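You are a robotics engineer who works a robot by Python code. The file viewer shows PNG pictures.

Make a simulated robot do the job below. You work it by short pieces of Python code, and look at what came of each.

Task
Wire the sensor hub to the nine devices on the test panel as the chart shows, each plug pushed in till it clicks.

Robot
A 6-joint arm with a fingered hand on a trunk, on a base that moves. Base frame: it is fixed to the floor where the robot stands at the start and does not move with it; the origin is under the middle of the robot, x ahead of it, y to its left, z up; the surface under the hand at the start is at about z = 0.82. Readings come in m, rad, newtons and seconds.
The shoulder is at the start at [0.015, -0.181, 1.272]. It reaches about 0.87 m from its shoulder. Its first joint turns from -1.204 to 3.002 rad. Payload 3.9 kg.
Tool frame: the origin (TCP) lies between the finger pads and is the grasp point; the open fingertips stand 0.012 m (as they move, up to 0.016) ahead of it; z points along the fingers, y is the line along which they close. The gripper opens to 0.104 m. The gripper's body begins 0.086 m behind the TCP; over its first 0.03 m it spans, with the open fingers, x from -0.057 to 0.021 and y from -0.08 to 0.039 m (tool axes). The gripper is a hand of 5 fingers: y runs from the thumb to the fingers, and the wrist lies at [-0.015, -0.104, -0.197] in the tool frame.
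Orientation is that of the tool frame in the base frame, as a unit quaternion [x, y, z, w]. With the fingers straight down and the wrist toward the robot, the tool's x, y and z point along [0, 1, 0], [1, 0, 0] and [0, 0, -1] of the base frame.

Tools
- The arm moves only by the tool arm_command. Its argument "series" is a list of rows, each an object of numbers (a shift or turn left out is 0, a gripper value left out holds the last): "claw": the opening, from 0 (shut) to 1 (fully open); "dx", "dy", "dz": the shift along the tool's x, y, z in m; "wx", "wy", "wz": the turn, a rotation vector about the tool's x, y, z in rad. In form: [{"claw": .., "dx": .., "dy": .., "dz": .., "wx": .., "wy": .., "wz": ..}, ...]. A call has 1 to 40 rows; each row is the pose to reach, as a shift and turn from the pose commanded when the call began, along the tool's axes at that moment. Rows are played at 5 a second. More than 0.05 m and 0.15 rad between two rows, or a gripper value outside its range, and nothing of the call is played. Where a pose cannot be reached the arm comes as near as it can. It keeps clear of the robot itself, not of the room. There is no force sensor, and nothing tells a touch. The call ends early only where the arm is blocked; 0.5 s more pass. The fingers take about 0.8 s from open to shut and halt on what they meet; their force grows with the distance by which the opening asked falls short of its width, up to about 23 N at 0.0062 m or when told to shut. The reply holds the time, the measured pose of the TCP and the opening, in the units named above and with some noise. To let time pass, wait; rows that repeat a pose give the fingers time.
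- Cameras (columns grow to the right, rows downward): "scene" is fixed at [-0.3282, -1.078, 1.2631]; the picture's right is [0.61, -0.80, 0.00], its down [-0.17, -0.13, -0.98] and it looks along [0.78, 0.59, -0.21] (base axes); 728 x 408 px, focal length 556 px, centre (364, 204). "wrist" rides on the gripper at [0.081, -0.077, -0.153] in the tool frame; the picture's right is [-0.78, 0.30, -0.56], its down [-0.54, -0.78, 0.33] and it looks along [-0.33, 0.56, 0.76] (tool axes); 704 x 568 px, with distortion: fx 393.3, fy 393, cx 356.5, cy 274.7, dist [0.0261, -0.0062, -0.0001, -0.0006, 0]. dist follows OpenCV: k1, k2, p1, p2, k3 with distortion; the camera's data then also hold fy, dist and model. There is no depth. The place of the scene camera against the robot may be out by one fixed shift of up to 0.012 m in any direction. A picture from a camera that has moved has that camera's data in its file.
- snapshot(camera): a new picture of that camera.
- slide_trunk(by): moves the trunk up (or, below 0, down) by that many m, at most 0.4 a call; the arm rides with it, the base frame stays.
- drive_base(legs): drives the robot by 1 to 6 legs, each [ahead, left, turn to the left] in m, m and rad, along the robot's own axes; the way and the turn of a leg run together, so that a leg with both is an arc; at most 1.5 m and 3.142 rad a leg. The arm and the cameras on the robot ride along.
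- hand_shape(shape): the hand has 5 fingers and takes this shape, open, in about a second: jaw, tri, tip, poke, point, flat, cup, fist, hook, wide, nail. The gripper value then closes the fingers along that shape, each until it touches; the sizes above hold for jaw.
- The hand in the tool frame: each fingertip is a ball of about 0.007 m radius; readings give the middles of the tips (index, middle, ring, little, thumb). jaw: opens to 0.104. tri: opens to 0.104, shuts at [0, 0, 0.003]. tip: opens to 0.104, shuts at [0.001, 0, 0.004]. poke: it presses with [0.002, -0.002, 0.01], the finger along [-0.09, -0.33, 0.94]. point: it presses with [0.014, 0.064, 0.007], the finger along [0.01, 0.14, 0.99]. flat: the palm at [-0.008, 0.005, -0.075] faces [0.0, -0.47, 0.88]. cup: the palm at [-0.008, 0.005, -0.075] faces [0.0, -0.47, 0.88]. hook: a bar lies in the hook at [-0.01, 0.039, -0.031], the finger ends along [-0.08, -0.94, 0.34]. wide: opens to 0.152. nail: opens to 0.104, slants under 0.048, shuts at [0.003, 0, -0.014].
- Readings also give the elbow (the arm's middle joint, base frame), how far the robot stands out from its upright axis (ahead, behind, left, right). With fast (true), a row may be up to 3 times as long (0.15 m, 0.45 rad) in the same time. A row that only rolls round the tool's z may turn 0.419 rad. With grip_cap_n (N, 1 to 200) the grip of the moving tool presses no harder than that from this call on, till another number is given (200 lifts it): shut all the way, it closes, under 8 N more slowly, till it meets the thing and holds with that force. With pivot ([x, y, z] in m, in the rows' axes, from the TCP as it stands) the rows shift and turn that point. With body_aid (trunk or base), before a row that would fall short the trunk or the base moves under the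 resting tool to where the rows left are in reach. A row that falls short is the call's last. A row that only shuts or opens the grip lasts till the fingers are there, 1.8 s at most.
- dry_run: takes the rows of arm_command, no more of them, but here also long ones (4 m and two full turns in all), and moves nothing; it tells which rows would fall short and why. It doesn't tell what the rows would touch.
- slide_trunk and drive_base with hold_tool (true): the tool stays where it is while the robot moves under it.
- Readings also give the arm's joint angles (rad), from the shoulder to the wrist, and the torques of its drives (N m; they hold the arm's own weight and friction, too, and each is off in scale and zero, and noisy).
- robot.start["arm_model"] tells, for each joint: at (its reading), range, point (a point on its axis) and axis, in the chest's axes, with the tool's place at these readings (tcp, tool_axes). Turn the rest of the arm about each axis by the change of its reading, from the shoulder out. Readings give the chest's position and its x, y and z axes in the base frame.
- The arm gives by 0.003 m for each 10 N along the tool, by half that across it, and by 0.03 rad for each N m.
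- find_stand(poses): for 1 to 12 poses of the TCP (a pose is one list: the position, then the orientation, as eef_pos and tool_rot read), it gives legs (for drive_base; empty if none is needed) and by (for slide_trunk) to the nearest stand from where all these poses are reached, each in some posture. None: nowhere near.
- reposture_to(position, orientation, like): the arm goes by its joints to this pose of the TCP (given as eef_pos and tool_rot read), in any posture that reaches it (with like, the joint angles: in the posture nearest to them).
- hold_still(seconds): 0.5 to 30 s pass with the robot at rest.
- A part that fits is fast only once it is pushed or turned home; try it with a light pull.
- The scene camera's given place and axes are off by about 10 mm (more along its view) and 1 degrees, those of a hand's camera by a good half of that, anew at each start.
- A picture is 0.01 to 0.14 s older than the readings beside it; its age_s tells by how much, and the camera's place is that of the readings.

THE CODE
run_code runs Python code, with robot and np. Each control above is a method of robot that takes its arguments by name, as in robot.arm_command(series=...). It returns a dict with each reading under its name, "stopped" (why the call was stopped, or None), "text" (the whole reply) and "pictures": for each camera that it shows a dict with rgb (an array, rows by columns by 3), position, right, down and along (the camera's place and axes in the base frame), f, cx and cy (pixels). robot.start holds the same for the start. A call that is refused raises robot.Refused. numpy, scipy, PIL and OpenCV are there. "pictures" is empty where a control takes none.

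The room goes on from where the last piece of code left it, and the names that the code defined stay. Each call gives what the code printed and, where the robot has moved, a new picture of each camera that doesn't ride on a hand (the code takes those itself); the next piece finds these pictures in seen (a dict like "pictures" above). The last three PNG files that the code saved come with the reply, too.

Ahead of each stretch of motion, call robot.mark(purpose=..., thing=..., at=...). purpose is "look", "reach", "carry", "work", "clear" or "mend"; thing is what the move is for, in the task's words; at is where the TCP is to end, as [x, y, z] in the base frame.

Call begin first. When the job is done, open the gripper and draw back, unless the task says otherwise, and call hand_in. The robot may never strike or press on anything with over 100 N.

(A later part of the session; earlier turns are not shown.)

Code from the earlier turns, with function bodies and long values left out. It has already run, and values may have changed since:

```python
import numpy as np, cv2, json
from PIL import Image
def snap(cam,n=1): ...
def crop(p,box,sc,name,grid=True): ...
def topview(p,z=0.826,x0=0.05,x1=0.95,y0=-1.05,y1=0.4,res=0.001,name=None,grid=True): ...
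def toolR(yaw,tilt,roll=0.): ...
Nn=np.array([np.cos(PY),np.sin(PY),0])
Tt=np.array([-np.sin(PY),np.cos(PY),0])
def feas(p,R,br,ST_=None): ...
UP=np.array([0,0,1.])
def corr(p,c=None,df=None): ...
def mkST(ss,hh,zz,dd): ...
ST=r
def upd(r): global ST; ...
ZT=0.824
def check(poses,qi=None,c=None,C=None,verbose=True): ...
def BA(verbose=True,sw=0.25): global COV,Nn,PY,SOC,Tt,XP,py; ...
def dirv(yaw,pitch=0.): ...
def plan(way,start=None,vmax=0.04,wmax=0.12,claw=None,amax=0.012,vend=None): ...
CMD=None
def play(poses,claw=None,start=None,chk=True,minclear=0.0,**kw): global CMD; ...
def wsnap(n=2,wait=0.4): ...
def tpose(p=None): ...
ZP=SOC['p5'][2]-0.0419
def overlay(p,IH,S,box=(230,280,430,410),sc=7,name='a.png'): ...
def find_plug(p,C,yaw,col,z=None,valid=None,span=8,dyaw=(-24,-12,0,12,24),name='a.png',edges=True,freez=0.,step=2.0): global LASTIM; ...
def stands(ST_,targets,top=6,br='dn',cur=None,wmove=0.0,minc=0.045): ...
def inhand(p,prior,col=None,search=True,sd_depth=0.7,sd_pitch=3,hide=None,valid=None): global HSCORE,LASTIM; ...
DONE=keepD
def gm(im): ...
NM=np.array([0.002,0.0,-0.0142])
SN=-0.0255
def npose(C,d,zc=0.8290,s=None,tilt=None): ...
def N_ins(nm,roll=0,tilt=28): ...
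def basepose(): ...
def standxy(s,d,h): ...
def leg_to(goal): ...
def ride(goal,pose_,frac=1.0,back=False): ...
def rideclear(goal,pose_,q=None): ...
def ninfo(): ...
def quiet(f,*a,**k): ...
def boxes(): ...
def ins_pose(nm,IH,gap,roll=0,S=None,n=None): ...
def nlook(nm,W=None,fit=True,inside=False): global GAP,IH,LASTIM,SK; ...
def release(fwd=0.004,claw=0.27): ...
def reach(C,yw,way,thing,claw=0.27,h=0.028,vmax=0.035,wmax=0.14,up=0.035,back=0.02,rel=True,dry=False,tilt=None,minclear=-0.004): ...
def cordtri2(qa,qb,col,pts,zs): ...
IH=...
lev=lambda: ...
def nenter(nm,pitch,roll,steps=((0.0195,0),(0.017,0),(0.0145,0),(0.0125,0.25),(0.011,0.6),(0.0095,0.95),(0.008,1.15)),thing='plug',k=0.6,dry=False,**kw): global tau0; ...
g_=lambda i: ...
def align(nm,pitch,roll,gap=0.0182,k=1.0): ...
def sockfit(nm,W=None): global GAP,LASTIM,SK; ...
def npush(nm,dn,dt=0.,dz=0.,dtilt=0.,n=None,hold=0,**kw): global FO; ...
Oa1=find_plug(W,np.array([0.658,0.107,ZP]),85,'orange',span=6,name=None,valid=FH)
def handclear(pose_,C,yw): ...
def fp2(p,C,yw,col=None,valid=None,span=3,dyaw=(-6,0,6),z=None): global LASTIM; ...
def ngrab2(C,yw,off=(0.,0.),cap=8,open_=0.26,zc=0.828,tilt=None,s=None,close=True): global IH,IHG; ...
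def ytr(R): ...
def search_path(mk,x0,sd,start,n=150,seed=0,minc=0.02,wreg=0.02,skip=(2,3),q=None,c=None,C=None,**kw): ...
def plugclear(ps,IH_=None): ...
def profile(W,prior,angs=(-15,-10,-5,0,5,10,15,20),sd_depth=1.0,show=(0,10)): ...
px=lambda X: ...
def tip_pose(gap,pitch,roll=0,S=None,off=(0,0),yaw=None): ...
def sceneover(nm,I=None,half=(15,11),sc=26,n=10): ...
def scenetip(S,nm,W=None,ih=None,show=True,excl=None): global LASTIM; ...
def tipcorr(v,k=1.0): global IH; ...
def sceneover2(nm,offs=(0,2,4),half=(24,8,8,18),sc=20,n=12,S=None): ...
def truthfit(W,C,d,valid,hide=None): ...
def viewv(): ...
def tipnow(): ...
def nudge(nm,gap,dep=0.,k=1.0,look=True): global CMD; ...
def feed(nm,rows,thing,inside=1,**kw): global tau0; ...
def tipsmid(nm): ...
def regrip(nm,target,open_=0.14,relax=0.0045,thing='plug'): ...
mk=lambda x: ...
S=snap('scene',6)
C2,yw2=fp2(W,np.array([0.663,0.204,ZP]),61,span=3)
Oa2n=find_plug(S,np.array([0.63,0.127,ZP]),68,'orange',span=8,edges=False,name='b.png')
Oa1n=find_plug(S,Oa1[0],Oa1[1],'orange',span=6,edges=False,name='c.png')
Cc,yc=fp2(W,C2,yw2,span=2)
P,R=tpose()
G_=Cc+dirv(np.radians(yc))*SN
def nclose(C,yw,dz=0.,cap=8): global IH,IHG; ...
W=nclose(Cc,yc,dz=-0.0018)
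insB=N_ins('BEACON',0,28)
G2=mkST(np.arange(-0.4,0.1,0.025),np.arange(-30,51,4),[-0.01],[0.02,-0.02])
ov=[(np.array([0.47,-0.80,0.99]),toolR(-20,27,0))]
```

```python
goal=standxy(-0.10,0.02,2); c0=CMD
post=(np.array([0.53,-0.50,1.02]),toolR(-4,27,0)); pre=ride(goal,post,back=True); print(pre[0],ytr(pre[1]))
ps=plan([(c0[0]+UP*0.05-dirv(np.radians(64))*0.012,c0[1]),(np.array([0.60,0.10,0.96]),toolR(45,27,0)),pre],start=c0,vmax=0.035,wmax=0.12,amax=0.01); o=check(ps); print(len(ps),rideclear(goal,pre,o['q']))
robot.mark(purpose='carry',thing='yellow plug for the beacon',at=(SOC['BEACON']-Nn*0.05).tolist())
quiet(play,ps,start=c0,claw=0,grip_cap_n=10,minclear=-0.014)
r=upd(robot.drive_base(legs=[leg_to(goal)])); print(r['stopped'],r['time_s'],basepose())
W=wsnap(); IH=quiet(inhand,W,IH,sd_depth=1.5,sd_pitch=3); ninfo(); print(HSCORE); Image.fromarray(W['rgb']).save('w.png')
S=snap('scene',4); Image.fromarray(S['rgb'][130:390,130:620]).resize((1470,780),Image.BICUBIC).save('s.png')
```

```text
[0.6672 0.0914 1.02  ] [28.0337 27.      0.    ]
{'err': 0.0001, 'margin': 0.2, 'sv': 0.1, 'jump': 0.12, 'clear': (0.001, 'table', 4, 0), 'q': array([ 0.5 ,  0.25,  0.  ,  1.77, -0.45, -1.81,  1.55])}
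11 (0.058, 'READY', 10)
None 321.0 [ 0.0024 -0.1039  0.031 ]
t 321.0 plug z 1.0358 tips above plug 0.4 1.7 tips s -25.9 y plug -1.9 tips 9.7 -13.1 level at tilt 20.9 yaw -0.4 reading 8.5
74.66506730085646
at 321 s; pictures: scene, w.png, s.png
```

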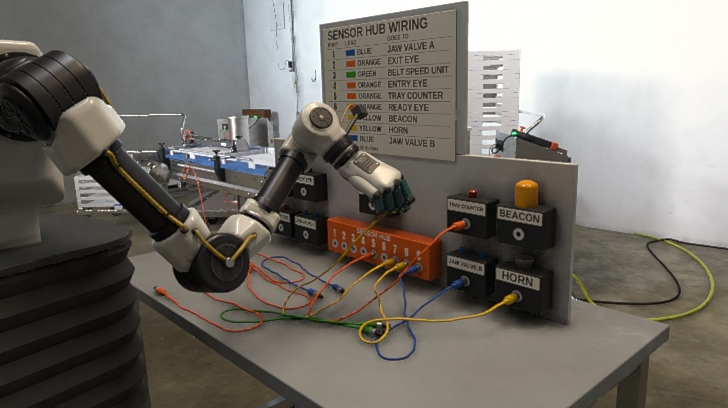

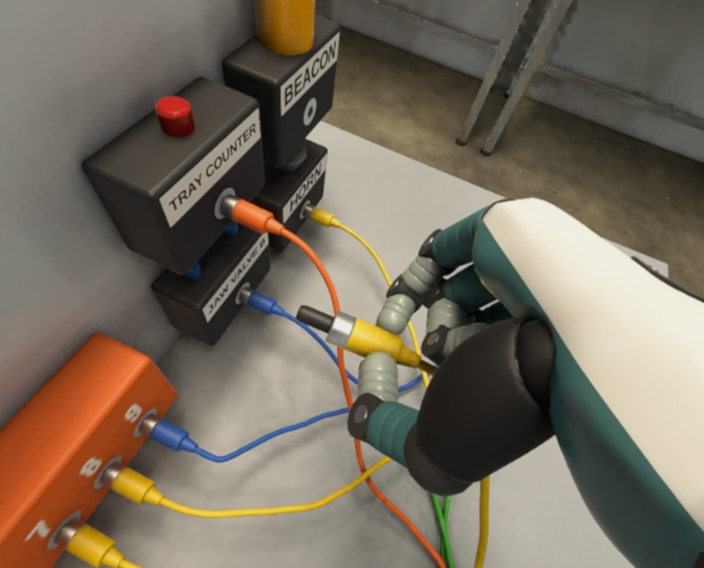

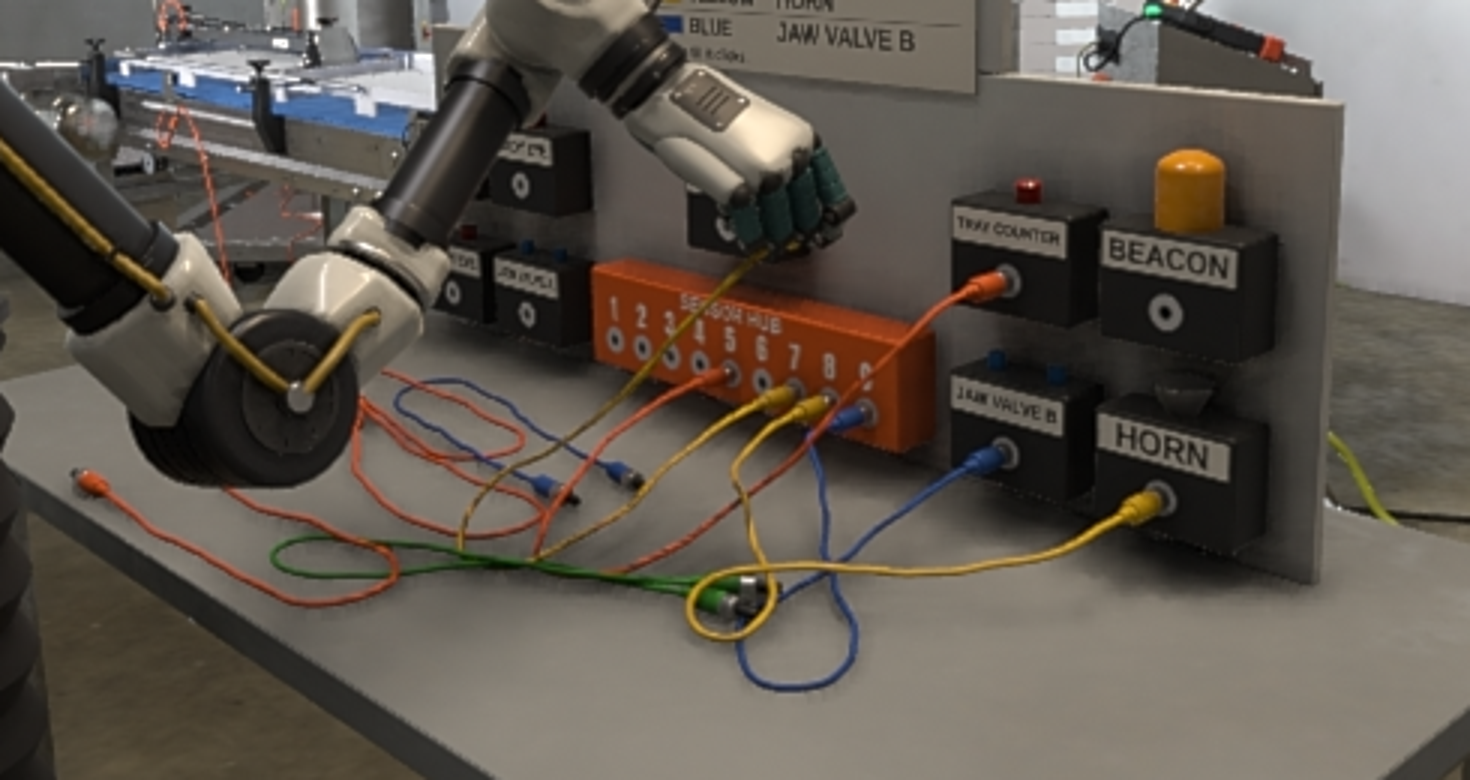

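```python
SK=SOC['BEACON'].copy(); ROLL=0; PITCH=5; YAWP=0; st=tpose()
pre=tip_pose(0.026,PITCH,ROLL); pre2=tip_pose(0.055,PITCH,ROLL)
ps=plan([(np.array([0.525,-0.62,1.015]),toolR(-8,26.5,0)),(pre2[0]+UP*0.004,pre2[1]),pre],start=st,vmax=0.035,wmax=0.12,amax=0.01,vend=0.006); check(ps); print(len(ps),plugclear(ps))
quiet(play,ps,start=st); W=wsnap(n=4,wait=0.3); nlook('BEACON'); Image.fromarray(LASTIM).save('a.png')
S=snap('scene',8); Image.fromarray(sceneover2('BEACON',S=S,offs=(-2,0,2),half=(36,14,10,20),sc=15)).save('s.png')
```

```text
{'err': 0.0, 'margin': 0.19, 'sv': 0.09, 'jump': 0.11, 'clear': (0.045, 'BEACON', 9, 10), 'q': array([ 0.7 ,  0.56,  0.  ,  1.08, -0.19, -1.37,  1.65])}
11 (0.009, 'BEACON', 0, 10)
t 323.9 plug z 0.9858 tips above plug 1.6 2.4 tips s -26.6 y plug -2.0 tips 10.4 -13.1 level at tilt 17.9 yaw 0.8 reading 8.6
rings ['BEACON'] score 74 socket - model [1.1 0.3 0.1]
collar (n,t,z) mm [-26.22  -0.08  -1.37] tip [-10.38   0.17   0.82] yaw,pitch deg [0.88 7.86]
at 325 s; pictures: scene, a.png, s.png
```

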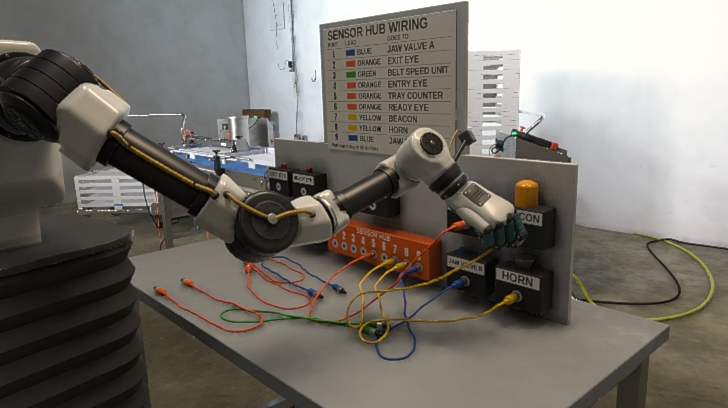

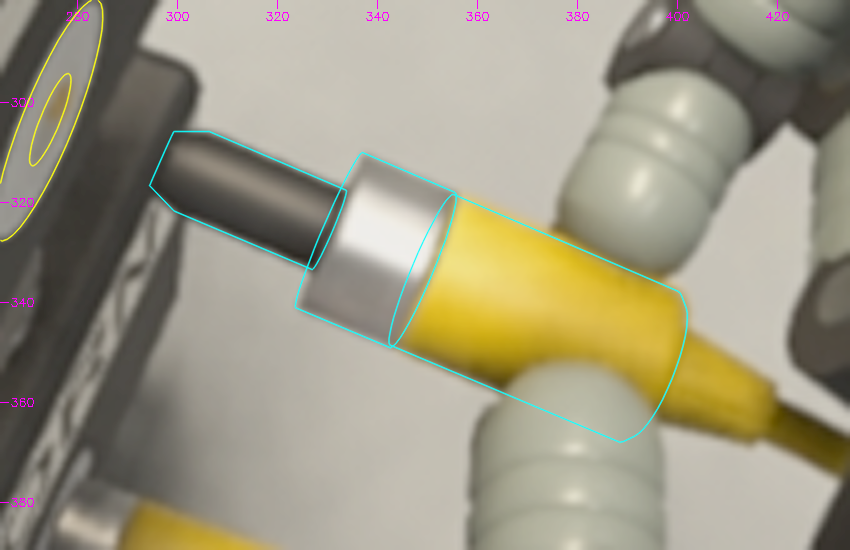

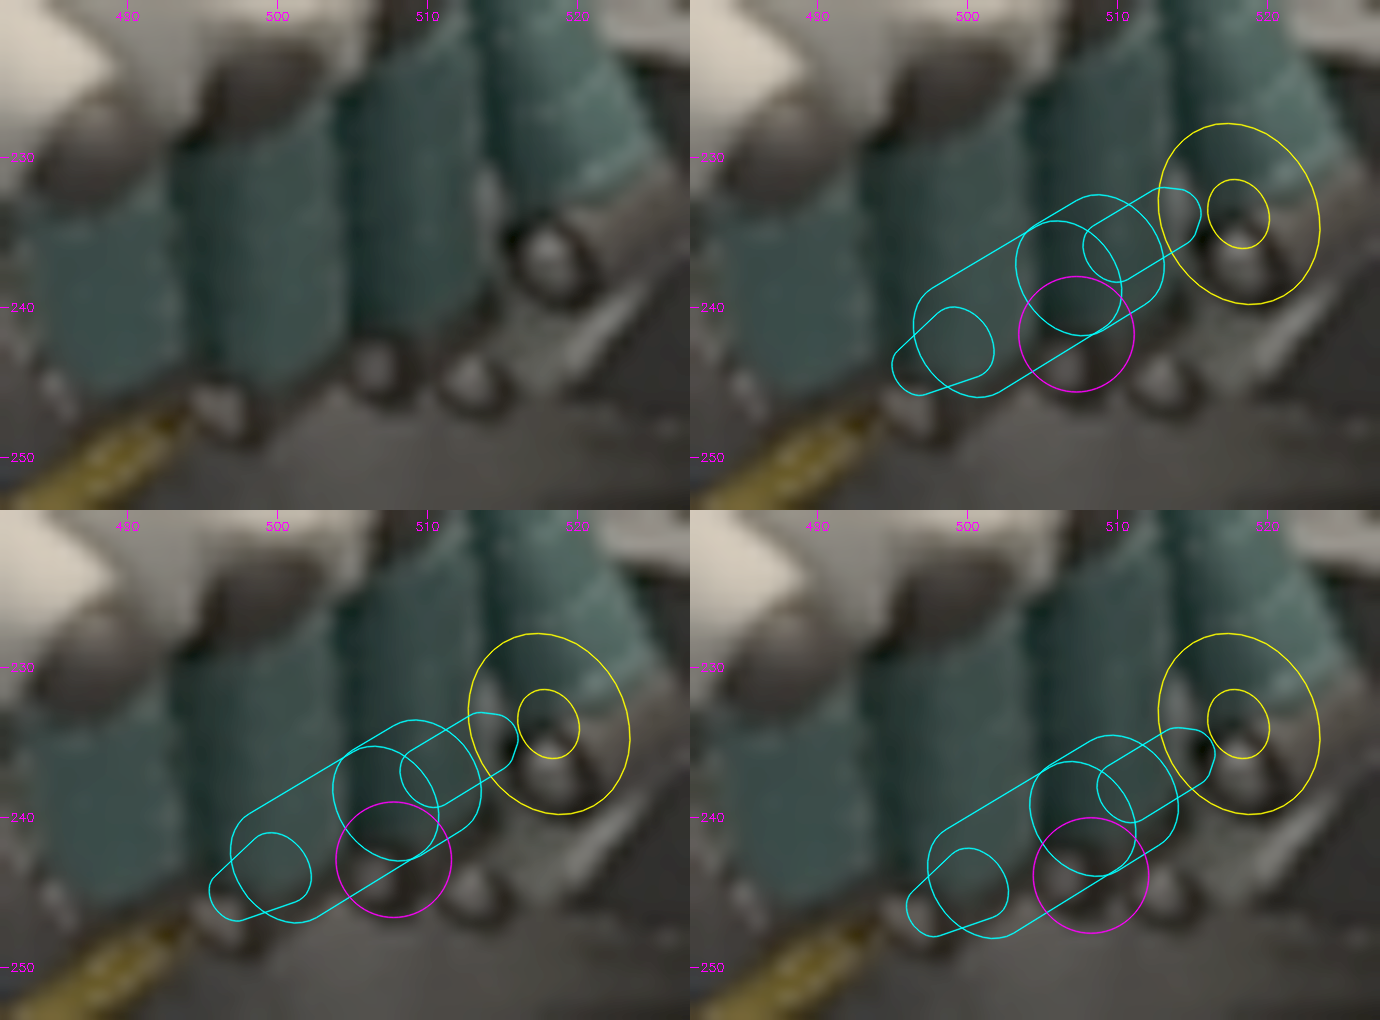

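```python
_=profile(W,IH,angs=(-6,-3,0,3,6),show=(),sd_depth=1.5)
PITCH=5; st=tpose(); tg=tip_pose(0.0182,PITCH,ROLL); ps=plan([tg],start=st,vmax=0.004,amax=0.004)+[tg]
quiet(play,ps,start=st,minclear=-0.003); W=wsnap(n=4,wait=0.2); print('pose err',(np.array([Nn,Tt,UP])@(tpose()[0]-CMD[0])*1e3).round(1)); nlook('BEACON'); Image.fromarray(LASTIM).save('a.png')
```

```text
-6 [ 1.1 -0.1 -1.2  0.2] level tilt 12.5 yaw 3.6 score 67.2 {0: -0.2, 1: 0.18, 2: -0.46, 3: 0.3, 4: -0.1, 5: -0.1, 6: 0.19, 7: -0.93, 8: -0.36, 10: 0.14, 12: -0.08, 14: -0.8}
-3 [ 0.6 -0.  -1.1  0. ] level tilt 15.2 yaw 2.1 score 73.6 {0: -0.13, 1: 0.04, 2: -0.26, 3: 0.25, 4: 0.1, 5: 0.0, 6: 0.08, 7: -0.28, 8: -1.47, 10: -0.02, 12: -0.08, 14: -0.14}
0 [ 0.  -0.  -0.2  0. ] level tilt 17.9 yaw 0.8 score 71.2 {0: -0.02, 1: -0.09, 2: -0.09, 3: 0.08, 4: 0.27, 5: -0.02, 6: -0.08, 7: -0.03, 10: 0.13, 12: -0.09, 14: 0.18}
3 [-0.5 -0.   0.5  0. ] level tilt 20.6 yaw -0.5 score 68.8 {0: 0.16, 1: -0.21, 2: 0.1, 3: -0.08, 4: 0.39, 5: -0.21, 6: -0.08, 7: 0.06, 8: -0.8, 10: 0.46, 12: -0.02, 14: 0.54}
6 [-0.7 -0.  -0.1  0. ] level tilt 23.3 yaw -1.8 score 64.7 {0: 0.19, 1: -0.26, 2: 0.17, 3: -0.13, 4: 0.38, 5: -0.21, 6: -0.36, 7: 0.3, 8: -0.15, 10: 0.26, 12: -0.1, 14: 1.1}
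pose err [-0.2 -0.4  0.3]
t 326.3 plug z 0.9884 tips above plug 0.7 1.5 tips s -27.1 y plug -2.5 tips 10.4 -13.1 level at tilt 15.5 yaw 1.8 reading 8.6
rings [] score 75 socket - model [ 0.4 -0.2  0.1]
collar (n,t,z) mm [-17.36   1.04   0.95] tip [-1.49  1.34  3.  ] yaw,pitch deg [1.06 7.32]
at 326 s; pictures: scene, a.png
```

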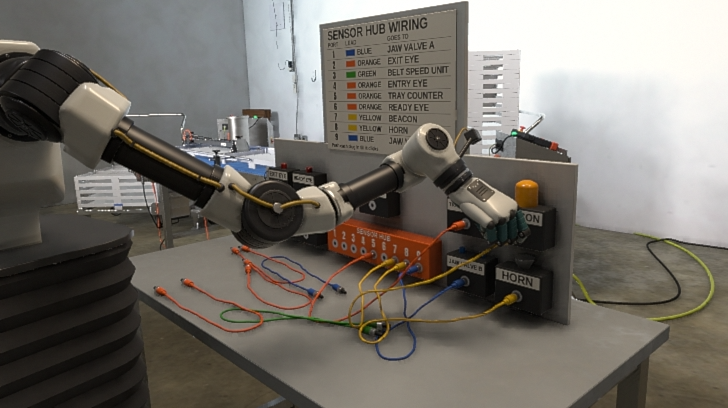

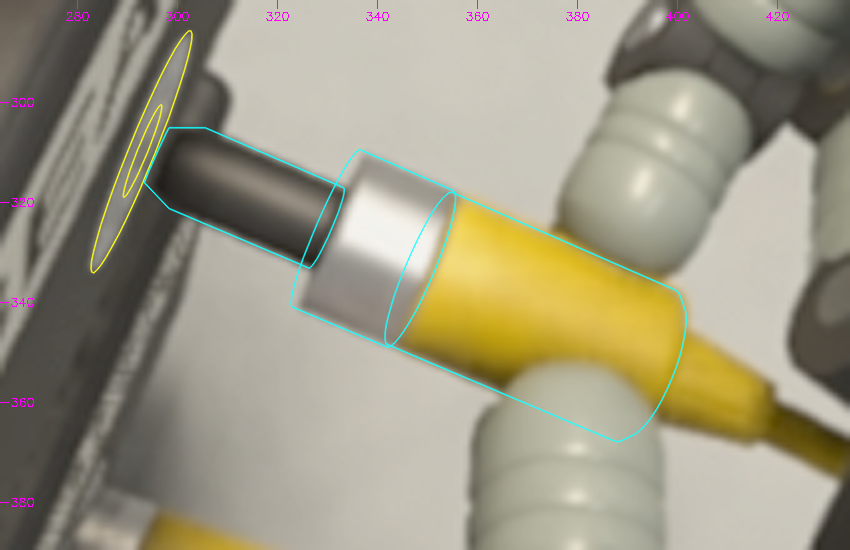

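```python
def sweep(nm,thing,u_est=None,lo=2.8,hi=2.5,touch=0.4,more=1.4,deep=2.5,uend=None,side=None,**kw):
    """tip lightly on the face below the hole (as seen along the hand camera's view), slide up into it"""
    B=np.array([Nn,Tt,UP]); v=B@viewv(); u=-v[1:]/np.linalg.norm(v[1:]); a=np.array([u[1],-u[0]]); t=tipnow(); u0=t[1:]@u if u_est is None else u_est; a0=t[1:]@a if side is None else side; n0=t[0]
    P,R=tpose(); G_=B@(P+R@(IH[0]+IH[1]*SN)-SK)*1e3; gu=G_[1:]@u; ga=G_[1:]@a; ue=max(hi-u0,-gu) if uend is None else uend
    print('tip n %.1f u %.1f a %.1f; grip u %.1f a %.1f'%(n0,u0,a0,gu,ga))
    rows=[]
    if abs(-lo-u0)>2.5 or n0<-2.5: rows.append(((-n0-1.2)*0.6,(-lo-u0)*0.6,-a0*0.6))
    rows+=[(-n0-0.8,-lo-u0,-a0),(-n0+touch,-lo-u0,-a0)]; n=int(np.ceil((ue+lo+u0)/1.9))
    rows+=[(-n0+touch+more*(k+1)/n,-lo-u0+(ue+lo+u0)*(k+1)/n,-a0) for k in range(n)]
    rows.append((-n0+touch+more+deep,ue,-a0))
    return feed(nm,[np.r_[r_[0],u*r_[1]+a*r_[2]] for r_ in rows],thing,**kw)
sweep('BEACON','yellow plug for the beacon',u_est=2.0,uend=1.8,touch=0.7); Image.fromarray(LASTIM).save('a.png')
```

```text
tip n -1.5 u 2.0 a -0.1; grip u -1.8 a 1.5
force [ 5.3 -1.4 -1.5] pose err [-1.8 -1.2 -1. ] clear (0.033, 'BEACON', 9, 0)
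t 328.4 plug z 0.9874 tips above plug 1.1 2.3 tips s -23.9 y plug -2.4 tips 11.3 -13.6 level at tilt 24.2 yaw -1.8 reading 8.5
rings [] score 77 socket - model [ 0.4 -0.2  0.1]
collar (n,t,z) mm [-15.84  -0.95  -3.83] tip [ 0.14 -1.65 -4.17] yaw,pitch deg [-2.52 -1.22]
at 328 s; pictures: scene, a.png
```

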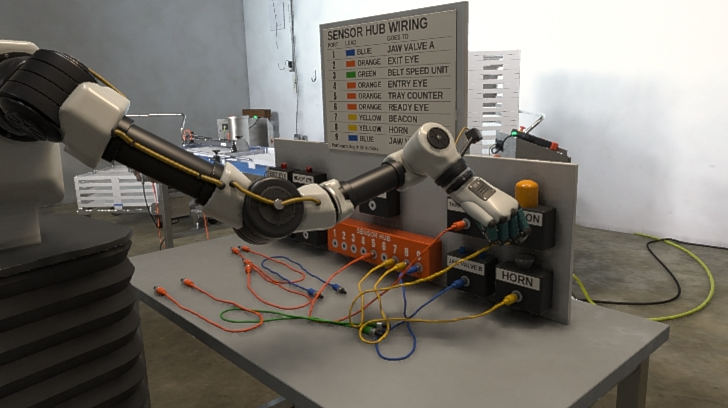

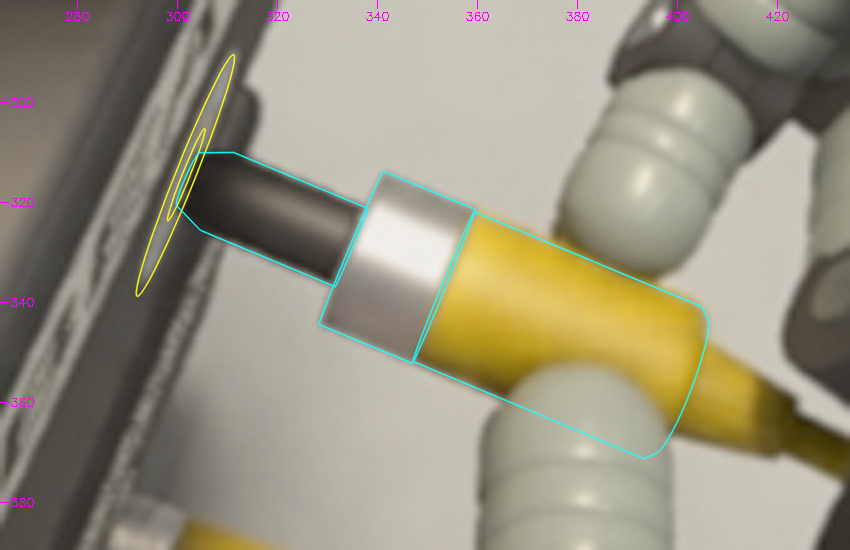

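```python
B=np.array([Nn,Tt,UP]); robot.mark(purpose='mend',thing='yellow plug for the beacon',at=tpose()[0].tolist())
c0=CMD; e=tipnow()*1e-3-B@viewv()*0.0008; err=B@(tpose()[0]-c0[0]); sh=np.array([-0.0038,-e[1]+0.6*err[1],-e[2]+0.6*err[2]]); print(sh*1e3)
tg=(c0[0]+B.T@sh,c0[1]); quiet(play,[(c0[0]-Nn*0.0038,c0[1]),tg,tg],start=c0,minclear=-0.003); W=wsnap(n=4,wait=0.2); print('pose err',(B@(tpose()[0]-CMD[0])*1e3).round(1)); nlook('BEACON'); Image.fromarray(LASTIM).save('a.png')
_=profile(W,IH,angs=(-6,-3,0,3,6),show=(),sd_depth=1.5)
```

```text
[-3.8     0.5851  2.88  ]
pose err [-0.  -0.6 -0.1]
t 329.5 plug z 0.9908 tips above plug 1.5 2.8 tips s -24.2 y plug -2.7 tips 9.7 -13.5 level at tilt 20.8 yaw -4.1 reading 8.0
rings [] score 78 socket - model [ 0.3 -1.   0.5]
collar (n,t,z) mm [-17.17   0.37   0.64] tip [-1.24 -1.    1.24] yaw,pitch deg [-4.89  2.16]
-6 [ 0.7  0.   0.1 -0. ] level tilt 15.4 yaw -1.5 score 68.9 {0: -0.08, 1: 0.23, 2: -0.19, 3: 0.08, 4: 0.06, 5: -0.21, 6: 0.26, 7: -0.46, 8: 1.34, 10: -0.03, 12: 0.3, 14: -0.13}
-3 [ 0.3 -0.   1.   0. ] level tilt 18.1 yaw -2.8 score 77.1 {0: -0.03, 1: 0.16, 2: -0.04, 3: -0.09, 4: 0.22, 5: -0.38, 6: 0.29, 7: -0.38, 8: -0.44, 10: -0.05, 12: 0.13, 14: 0.15}
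0 [ 0.   0.   0.1 -0. ] level tilt 20.8 yaw -4.2 score 78.1 {0: 0.03, 1: 0.02, 2: 0.06, 3: -0.16, 4: 0.17, 5: -0.28, 6: -0.01, 7: -0.02, 8: -0.01, 10: -0.2, 12: 0.03, 14: 0.8}
3 [-0.2  0.  -0.9 -0.1] level tilt 23.4 yaw -5.5 score 74.5 {0: 0.09, 1: 0.02, 2: -0.01, 3: -0.1, 4: -0.03, 5: -0.3, 6: -0.17, 7: 0.24, 8: 0.48, 10: -0.22, 12: -0.1, 14: 1.41}
6 [-0.4  0.1 -2.2 -0.1] level tilt 26.0 yaw -6.8 score 67.0 {0: 0.05, 1: 0.01, 2: 0.07, 3: -0.06, 4: 0.03, 5: -0.19, 6: -0.34, 7: 0.7, 8: 1.06, 10: -0.13, 12: -0.13}
at 330 s; pictures: scene, a.png
```

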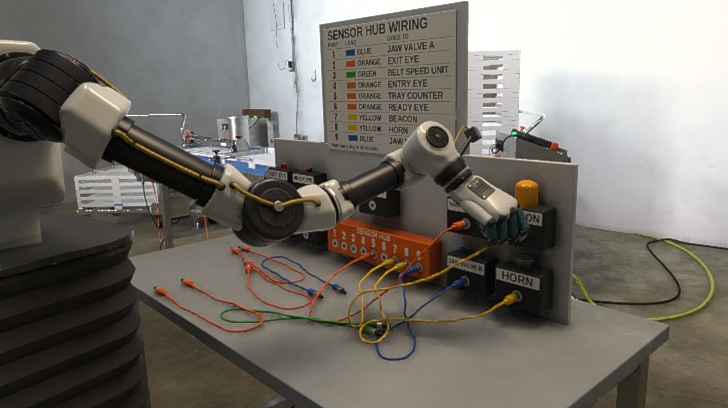

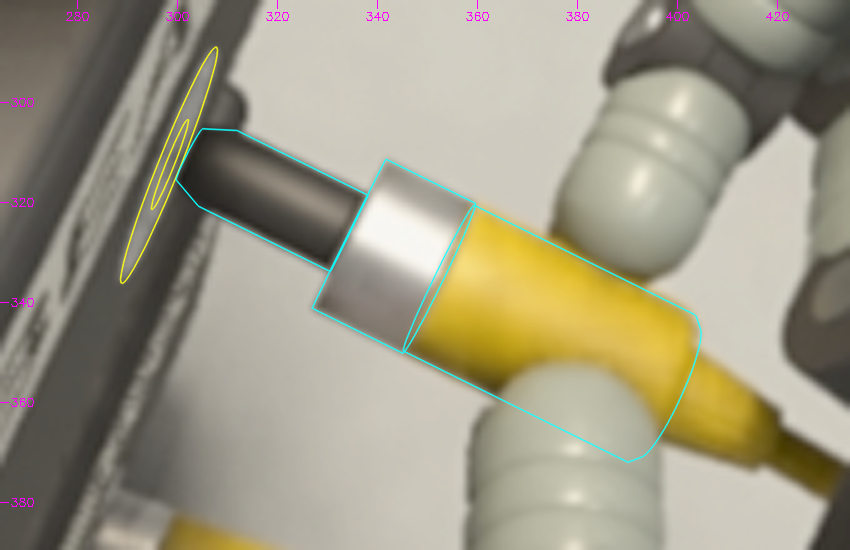

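```python
feed('BEACON',[(0.3,0.9,-1.5),(1.2,0.9,-1.5),(2.5,0.9,-1.5),(4,0.7,-1.4),(5.2,0.3,-1.2)],'yellow plug for the beacon')
Image.fromarray(LASTIM).save('a.png')
```

```text
force [ 2.4 -0.7 -0.3] pose err [-0.4  1.1  0.1] clear (0.03, 'BEACON', 9, 0)
t 331.1 plug z 0.9893 tips above plug 2.4 3.2 tips s -23.7 y plug -2.7 tips 9.8 -13.5 level at tilt 17.2 yaw -2.1 reading 8.0
rings [] score 73 socket - model [ 0.3 -1.   0.5]
collar (n,t,z) mm [-12.36   2.59   0.7 ] tip [3.54 1.82 2.29] yaw,pitch deg [-2.76  5.68]
at 331 s; pictures: scene, a.png
```

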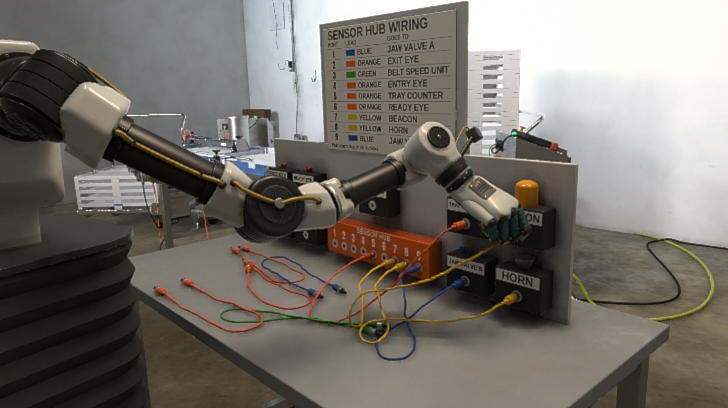

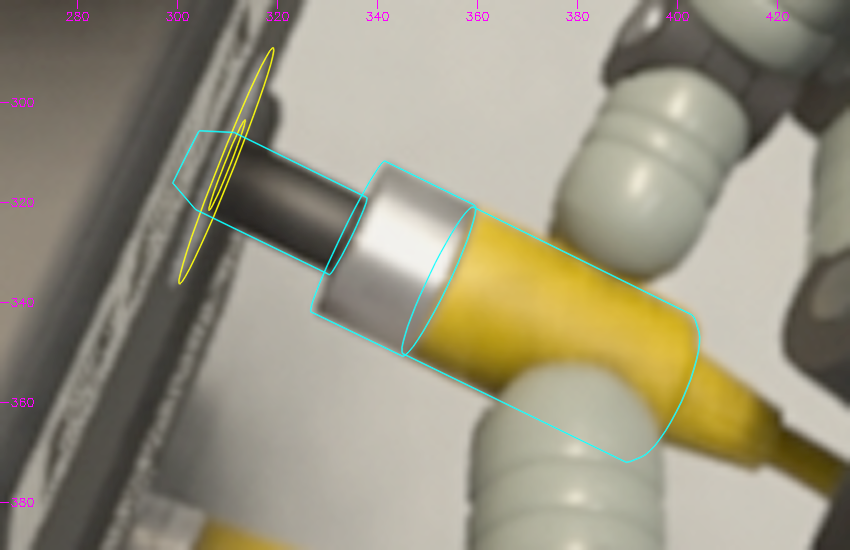

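```python
x=npush('BEACON',0.0068,-0.0026,0.0016,dtilt=5,n=4,claw=0,grip_cap_n=10); Image.fromarray(LASTIM).save('a.png'); print(ST['finger_gap'],ST['fingertips'],ytr(tpose()[1]))
```

```text
t 332.3 force [ 6.2 -2.9 -1.4] pose err [-1.4 -0.   0.1] clear (0.024, 'BEACON', 9, 0)
gap 9.8 slant 0.9 (nose toward t 0.90 z -0.43) side 0.7 tips mid (n,t,z) [-31.5  -0.2   2.3] rings 0
0.0084 [[0.0029, 0.0102, -0.0142], [-0.0084, -0.0018, -0.0589], [-0.0252, -0.004, -0.0652], [-0.0369, -0.0052, -0.0701], [0.0021, -0.0147, -0.0139]] [-11.1498  27.85    -0.449 ]
at 332 s; pictures: scene, a.png
```

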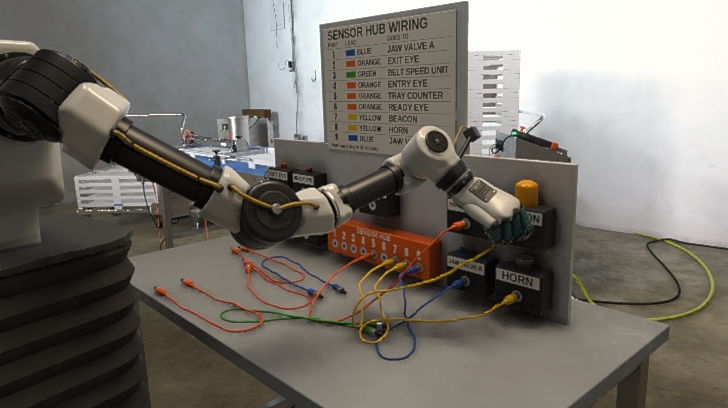

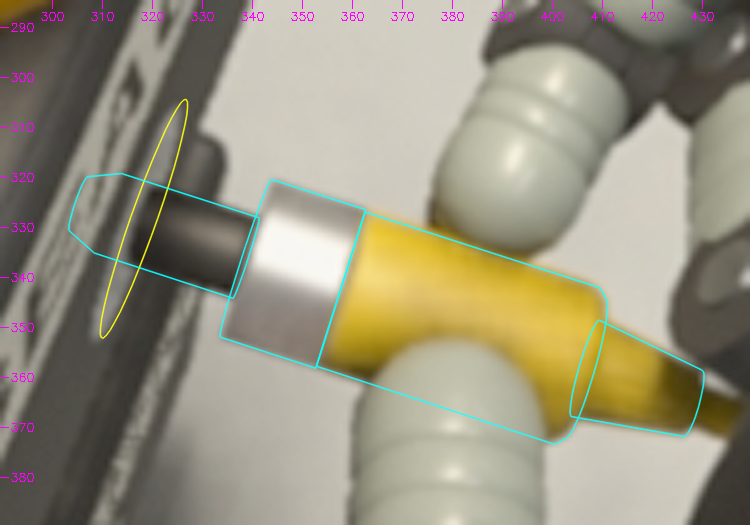

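```python
x=npush('BEACON',0.005,0.0010,0.0004,n=3,claw=0,grip_cap_n=22); Image.fromarray(LASTIM).save('a.png'); print(ST['finger_gap'],ST['fingertips'])
```

```text
t 333.2 force [ 6.7 -1.  -0.4] pose err [-2.2  0.5  0.2] clear (0.02, 'BEACON', 9, 0)
gap 5.9 slant -0.9 (nose toward t 0.90 z -0.43) side 1.1 tips mid (n,t,z) [-27.3   1.5   3.2] rings 0
0.0072 [[0.0027, 0.0096, -0.0135], [-0.0084, -0.0018, -0.0589], [-0.0252, -0.004, -0.0652], [-0.0369, -0.0052, -0.0701], [0.0027, -0.0145, -0.0153]]
at 333 s; pictures: scene, a.png
```

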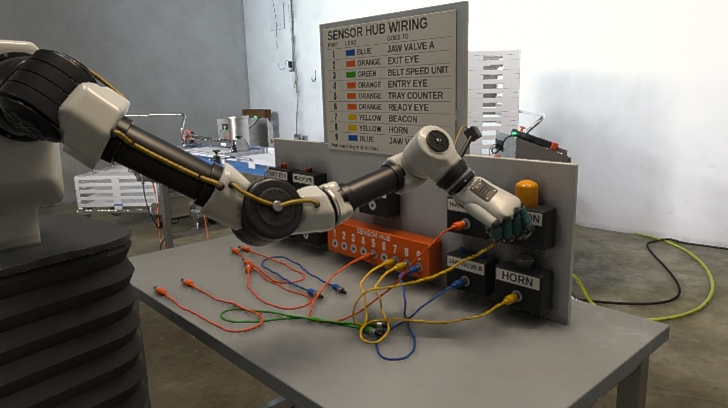

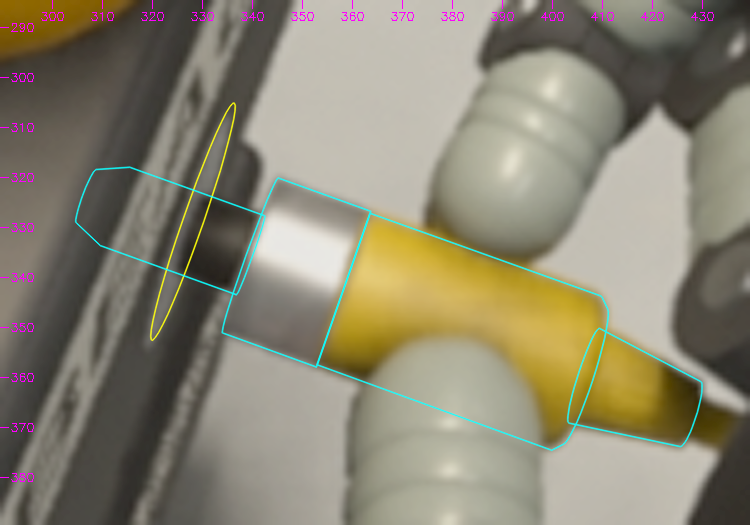

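```python
x=npush('BEACON',0.009,0.0004,-0.0003,n=2,claw=0,grip_cap_n=24); Image.fromarray(LASTIM).save('a.png'); print(ST['finger_gap'],ST['fingertips'])
```

```text
t 334.6 force [ 9.7 -0.3 -0.4] pose err [-3.5 -0.9 -0.2] clear (0.013, 'BEACON', 9, 0)
gap -0.2 slant -0.4 (nose toward t 0.90 z -0.43) side 0.8 tips mid (n,t,z) [-20.1   0.4   1.9] rings 0
0.0068 [[0.0027, 0.0096, -0.0135], [-0.0084, -0.0018, -0.0589], [-0.0252, -0.004, -0.0652], [-0.0369, -0.0052, -0.0701], [0.0011, -0.0143, -0.0149]]
at 335 s; pictures: scene, a.png
```

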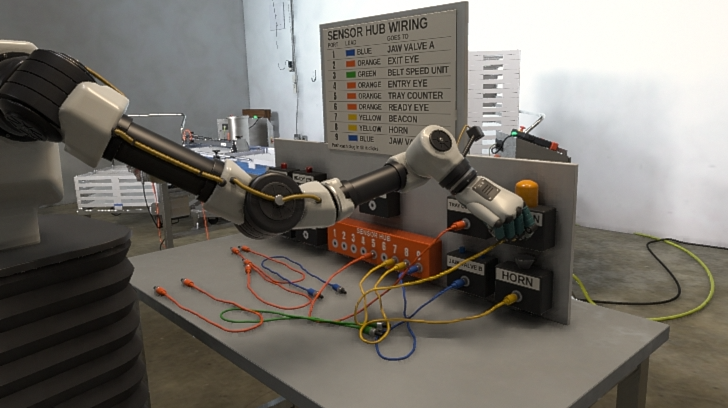

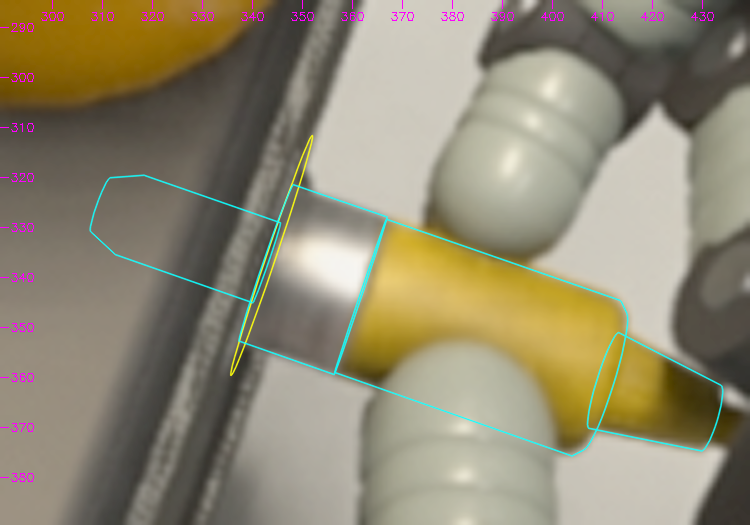

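```python
x=npush('BEACON',-0.009,-0.0004,0.0,n=2,claw=0,grip_cap_n=24); Image.fromarray(LASTIM).save('a.png')
S=snap('scene',8); topview(corr(S),x0=0.25,x1=0.9,y0=-0.8,y1=0.35,name='tv.png'); crop(S,(140,230,430,370),5,'s.png');
```

```text
t 335.3 force [-5.6  1.9 -0.3] pose err [ 3.7 -0.6 -0.4] clear (0.014, 'BEACON', 9, 0)
gap 0.3 slant -2.1 (nose toward t 0.90 z -0.43) side 0.0 tips mid (n,t,z) [-20.8   0.2   1.6] rings 0
at 335 s; pictures: scene, a.png, tv.png, s.png
```

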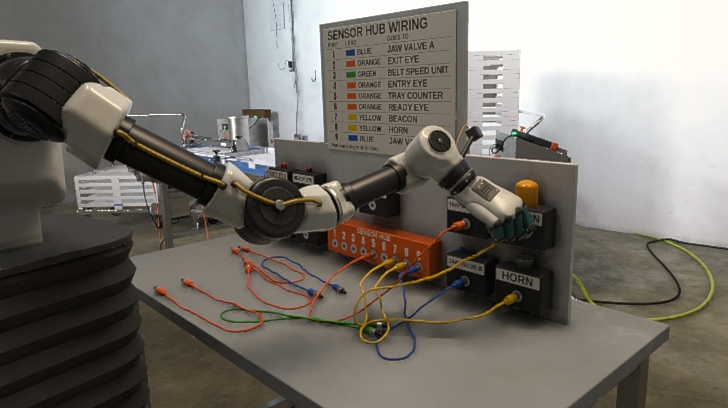

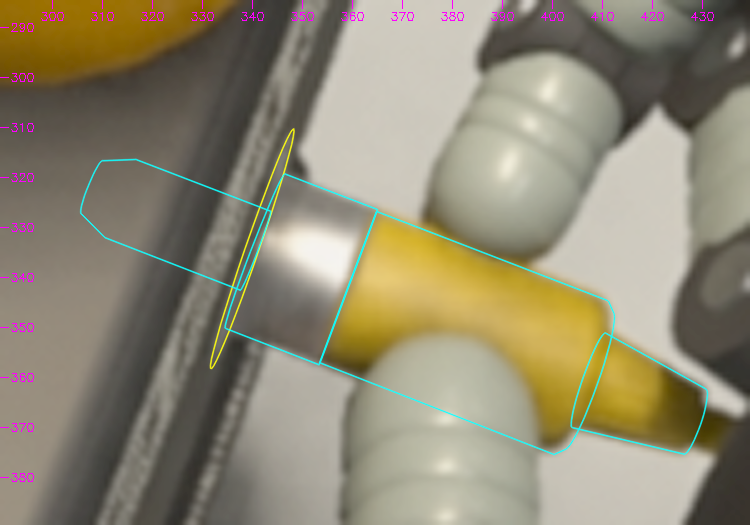

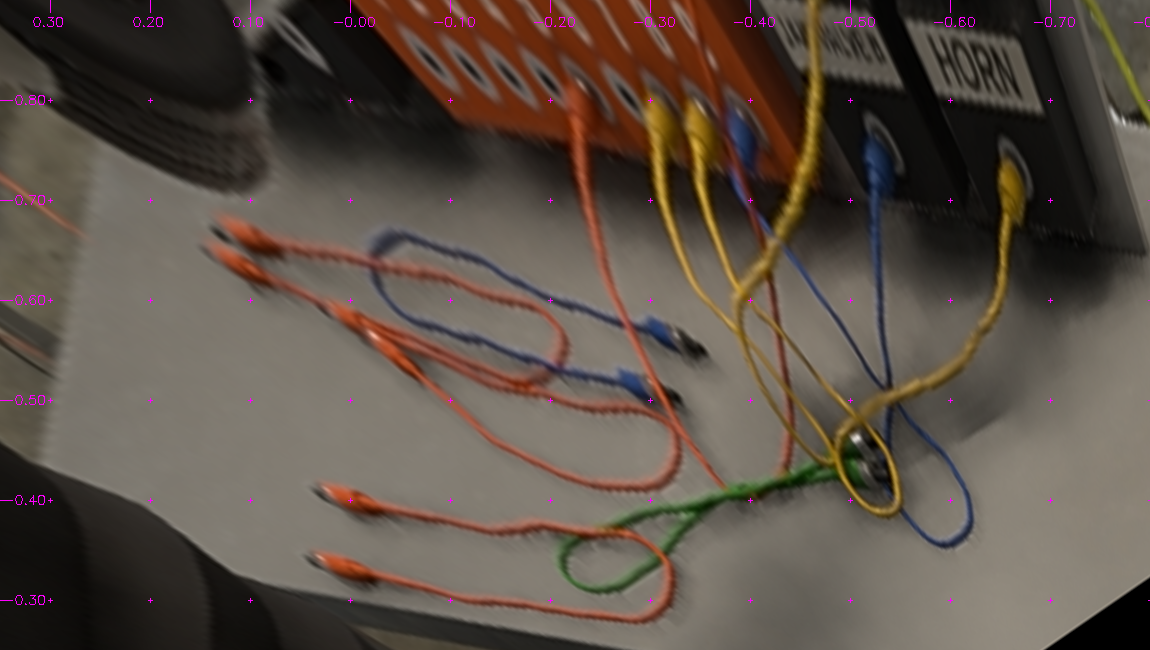

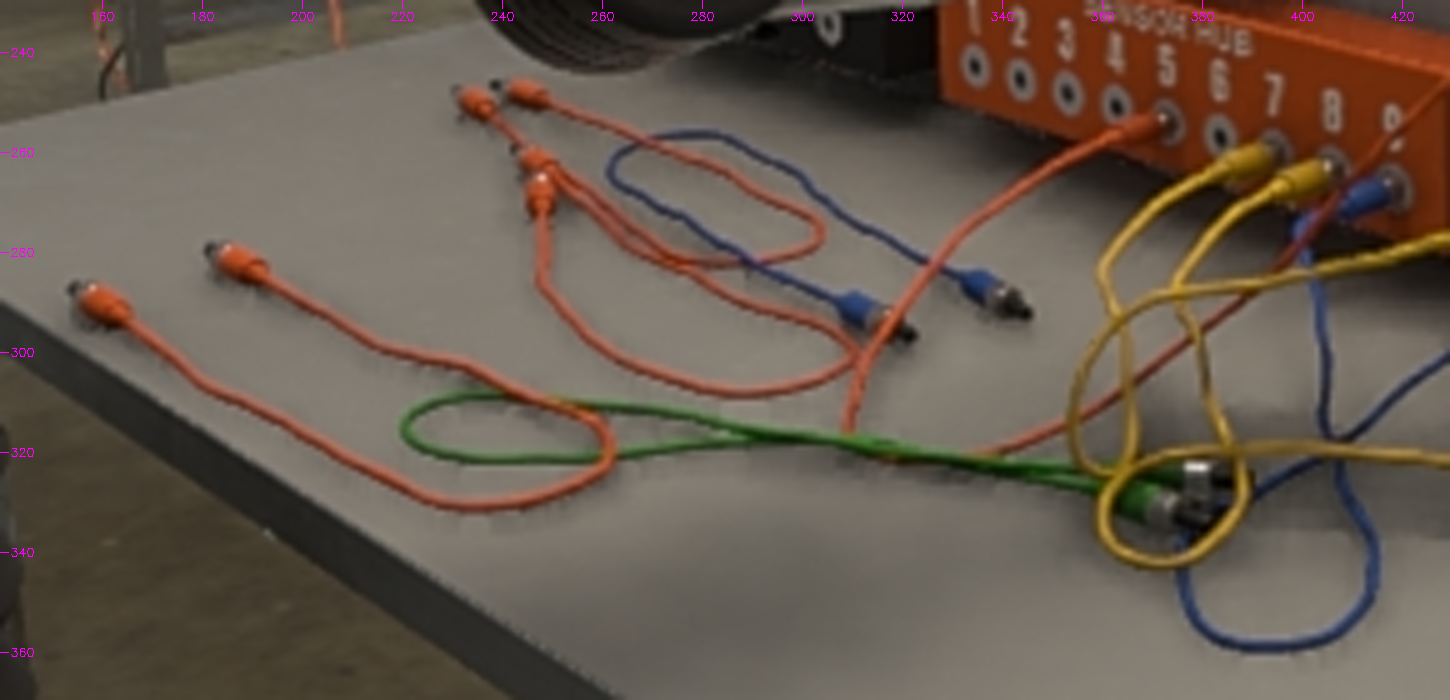

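```python
DONE.append('BEACON')
def cpose(xy,yaw,tilt=0,z=None,tipz=0.004):
    R=toolR(yaw,tilt); return np.r_[xy[0],xy[1],(ZT+0.0065 if z is None else z)]-R@np.array([0,0,tipz]),R
print(ZT)
Gw=mkST(np.arange(-0.5,0.3,0.05),np.arange(-40,51,10),[-0.01],[0.02,-0.06,-0.14,-0.22])
for y0,y1,y2 in ((105,125,150),(105,105,105),(105,80,60)):
    tg=[cpose((0.39,-0.345),y0),cpose((0.29,-0.42),y1),cpose((0.24,-0.66),y2)]
    print(y0,y1,y2); _,Q=stands(Gw,tg,top=3,minc=0.03,cur=(-0.1,0.02,2,-0.01),wmove=0.8); print(Q[:,0].round(2))
    print('here',[feas(*t,'dn',mkST([-0.1],[2],[-0.01],[0.02]))[0].round(2) for t in tg])
topview(corr(S),x0=0.1,x1=0.6,y0=-0.95,y1=-0.1,res=0.0007,name='tv.png');
```

```text
0.824
105 125 150
s -0.15 d -0.06 h 0 z -0.01 margins [0.44 0.39 0.38] clear [0.11 0.16 0.19]
s -0.10 d -0.06 h 0 z -0.01 margins [0.61 0.44 0.36] clear [0.12 0.16 0.19]
s -0.05 d 0.02 h -10 z -0.01 margins [0.46 0.38 0.37] clear [0.11 0.17 0.19]
[[ 0.16  0.04  0.    1.88  0.2  -1.38 -0.23]
 [-0.19  0.65  0.    2.12  0.84 -1.17 -0.29]
 [-0.16  1.23  0.    1.37  1.95 -1.18 -1.46]]
here [array([0.33]), array([-1.]), array([-1.])]
105 105 105
s -0.05 d -0.06 h -10 z -0.01 margins [0.54 0.52 0.48] clear [0.12 0.16 0.18]
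s -0.15 d -0.14 h 0 z -0.01 margins [0.47 0.6  0.47] clear [0.13 0.16 0.17]
s -0.10 d -0.14 h 0 z -0.01 margins [0.61 0.63 0.44] clear [0.13 0.16 0.18]
[[ 0.26  0.14  0.    1.76  0.4  -1.39 -0.37]
 [-0.07  0.6   0.    1.99  0.75 -1.18 -0.2 ]
 [ 0.07  1.05  0.    1.29  1.53 -1.   -0.83]]
here [array([0.33]), array([-1.]), array([-1.])]
105 80 60
s -0.10 d -0.22 h 0 z -0.01 margins [0.59 0.74 0.66] clear [0.16 0.15 0.14]
s -0.00 d -0.14 h -10 z -0.01 margins [0.62 0.8  0.56] clear [0.15 0.15 0.15]
s -0.00 d -0.06 h -10 z -0.01 margins [0.66 0.53 0.5 ] clear [0.13 0.15 0.14]
[[ 0.64  0.18  0.    1.15  0.38 -1.16 -0.36]
 [ 0.28  0.34  0.    1.61  0.23 -1.22  0.19]
 [ 0.27  0.78  0.    1.23  0.55 -0.95  0.35]]
here [array([0.33]), array([0.17]), array([-1.])]
at 335 s; pictures: tv.png
```

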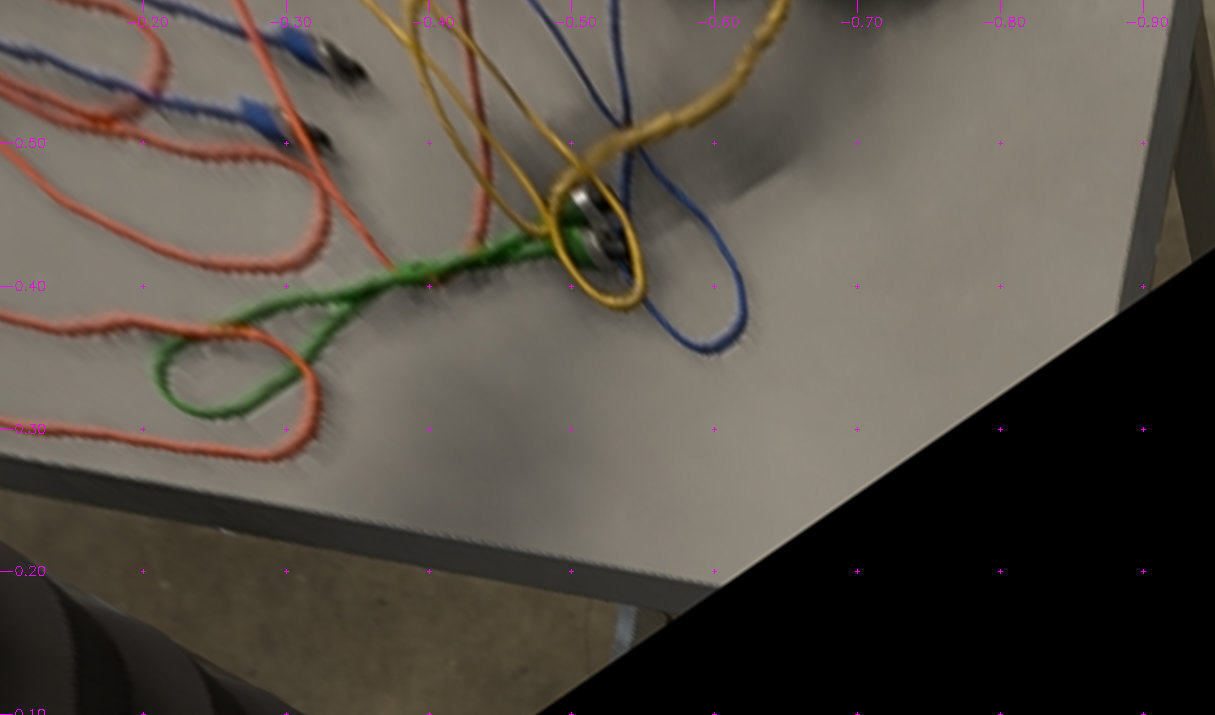

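```python
goal=standxy(-0.09,-0.10,-2); post=cpose((0.39,-0.345),103,z=0.905); pre=ride(goal,post,back=True); print(leg_to(goal),pre[0],ytr(pre[1]))
c0,a,p0,cl=release(); first=(a[0]-Nn*0.02-a[1][:,2]*0.035,a[1])
ps=plan([first,(np.array([0.52,-0.56,1.03]),toolR(25,20,0)),(np.array([0.51,-0.42,0.98]),toolR(70,8,0)),pre],start=a,vmax=0.04,wmax=0.14); o=check(p0+ps); print(len(ps),rideclear(goal,pre,o['q']))
robot.mark(purpose='clear',thing='yellow plug in the beacon',at=first[0].tolist())
quiet(play,p0+ps,start=c0,claw=cl+[0.27]*len(ps),minclear=-0.004,grip_cap_n=12)
robot.mark(purpose='reach',thing='green lead',at=[0.39,-0.345,0.835])
r=upd(robot.drive_base(legs=[leg_to(goal)])); print(r['stopped'],r['time_s'],basepose())
W=wsnap(); Image.fromarray(W['rgb']).save('w.png'); topview(corr(W),z=0.827,x0=0.28,x1=0.58,y0=-0.56,y1=-0.18,res=0.0004,name='tw.png');
```

```text
[-0.11740795541208808, 0.033505662324755874, -0.06790658503988659] [ 0.5248 -0.3437  0.909 ] [106.8908   0.      -0.    ]
{'err': 0.0, 'margin': 0.36, 'sv': 0.071, 'jump': 0.19, 'clear': (0.013, 'boot BEACON', 4, 0), 'q': array([ 0.33,  0.21,  0.  ,  1.88,  0.36, -1.54, -0.15])}
19 (0.085, 'table', 16)
None 342.4 [-0.1155 -0.064  -0.036 ]
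at 342 s; pictures: scene, w.png, tw.png
```

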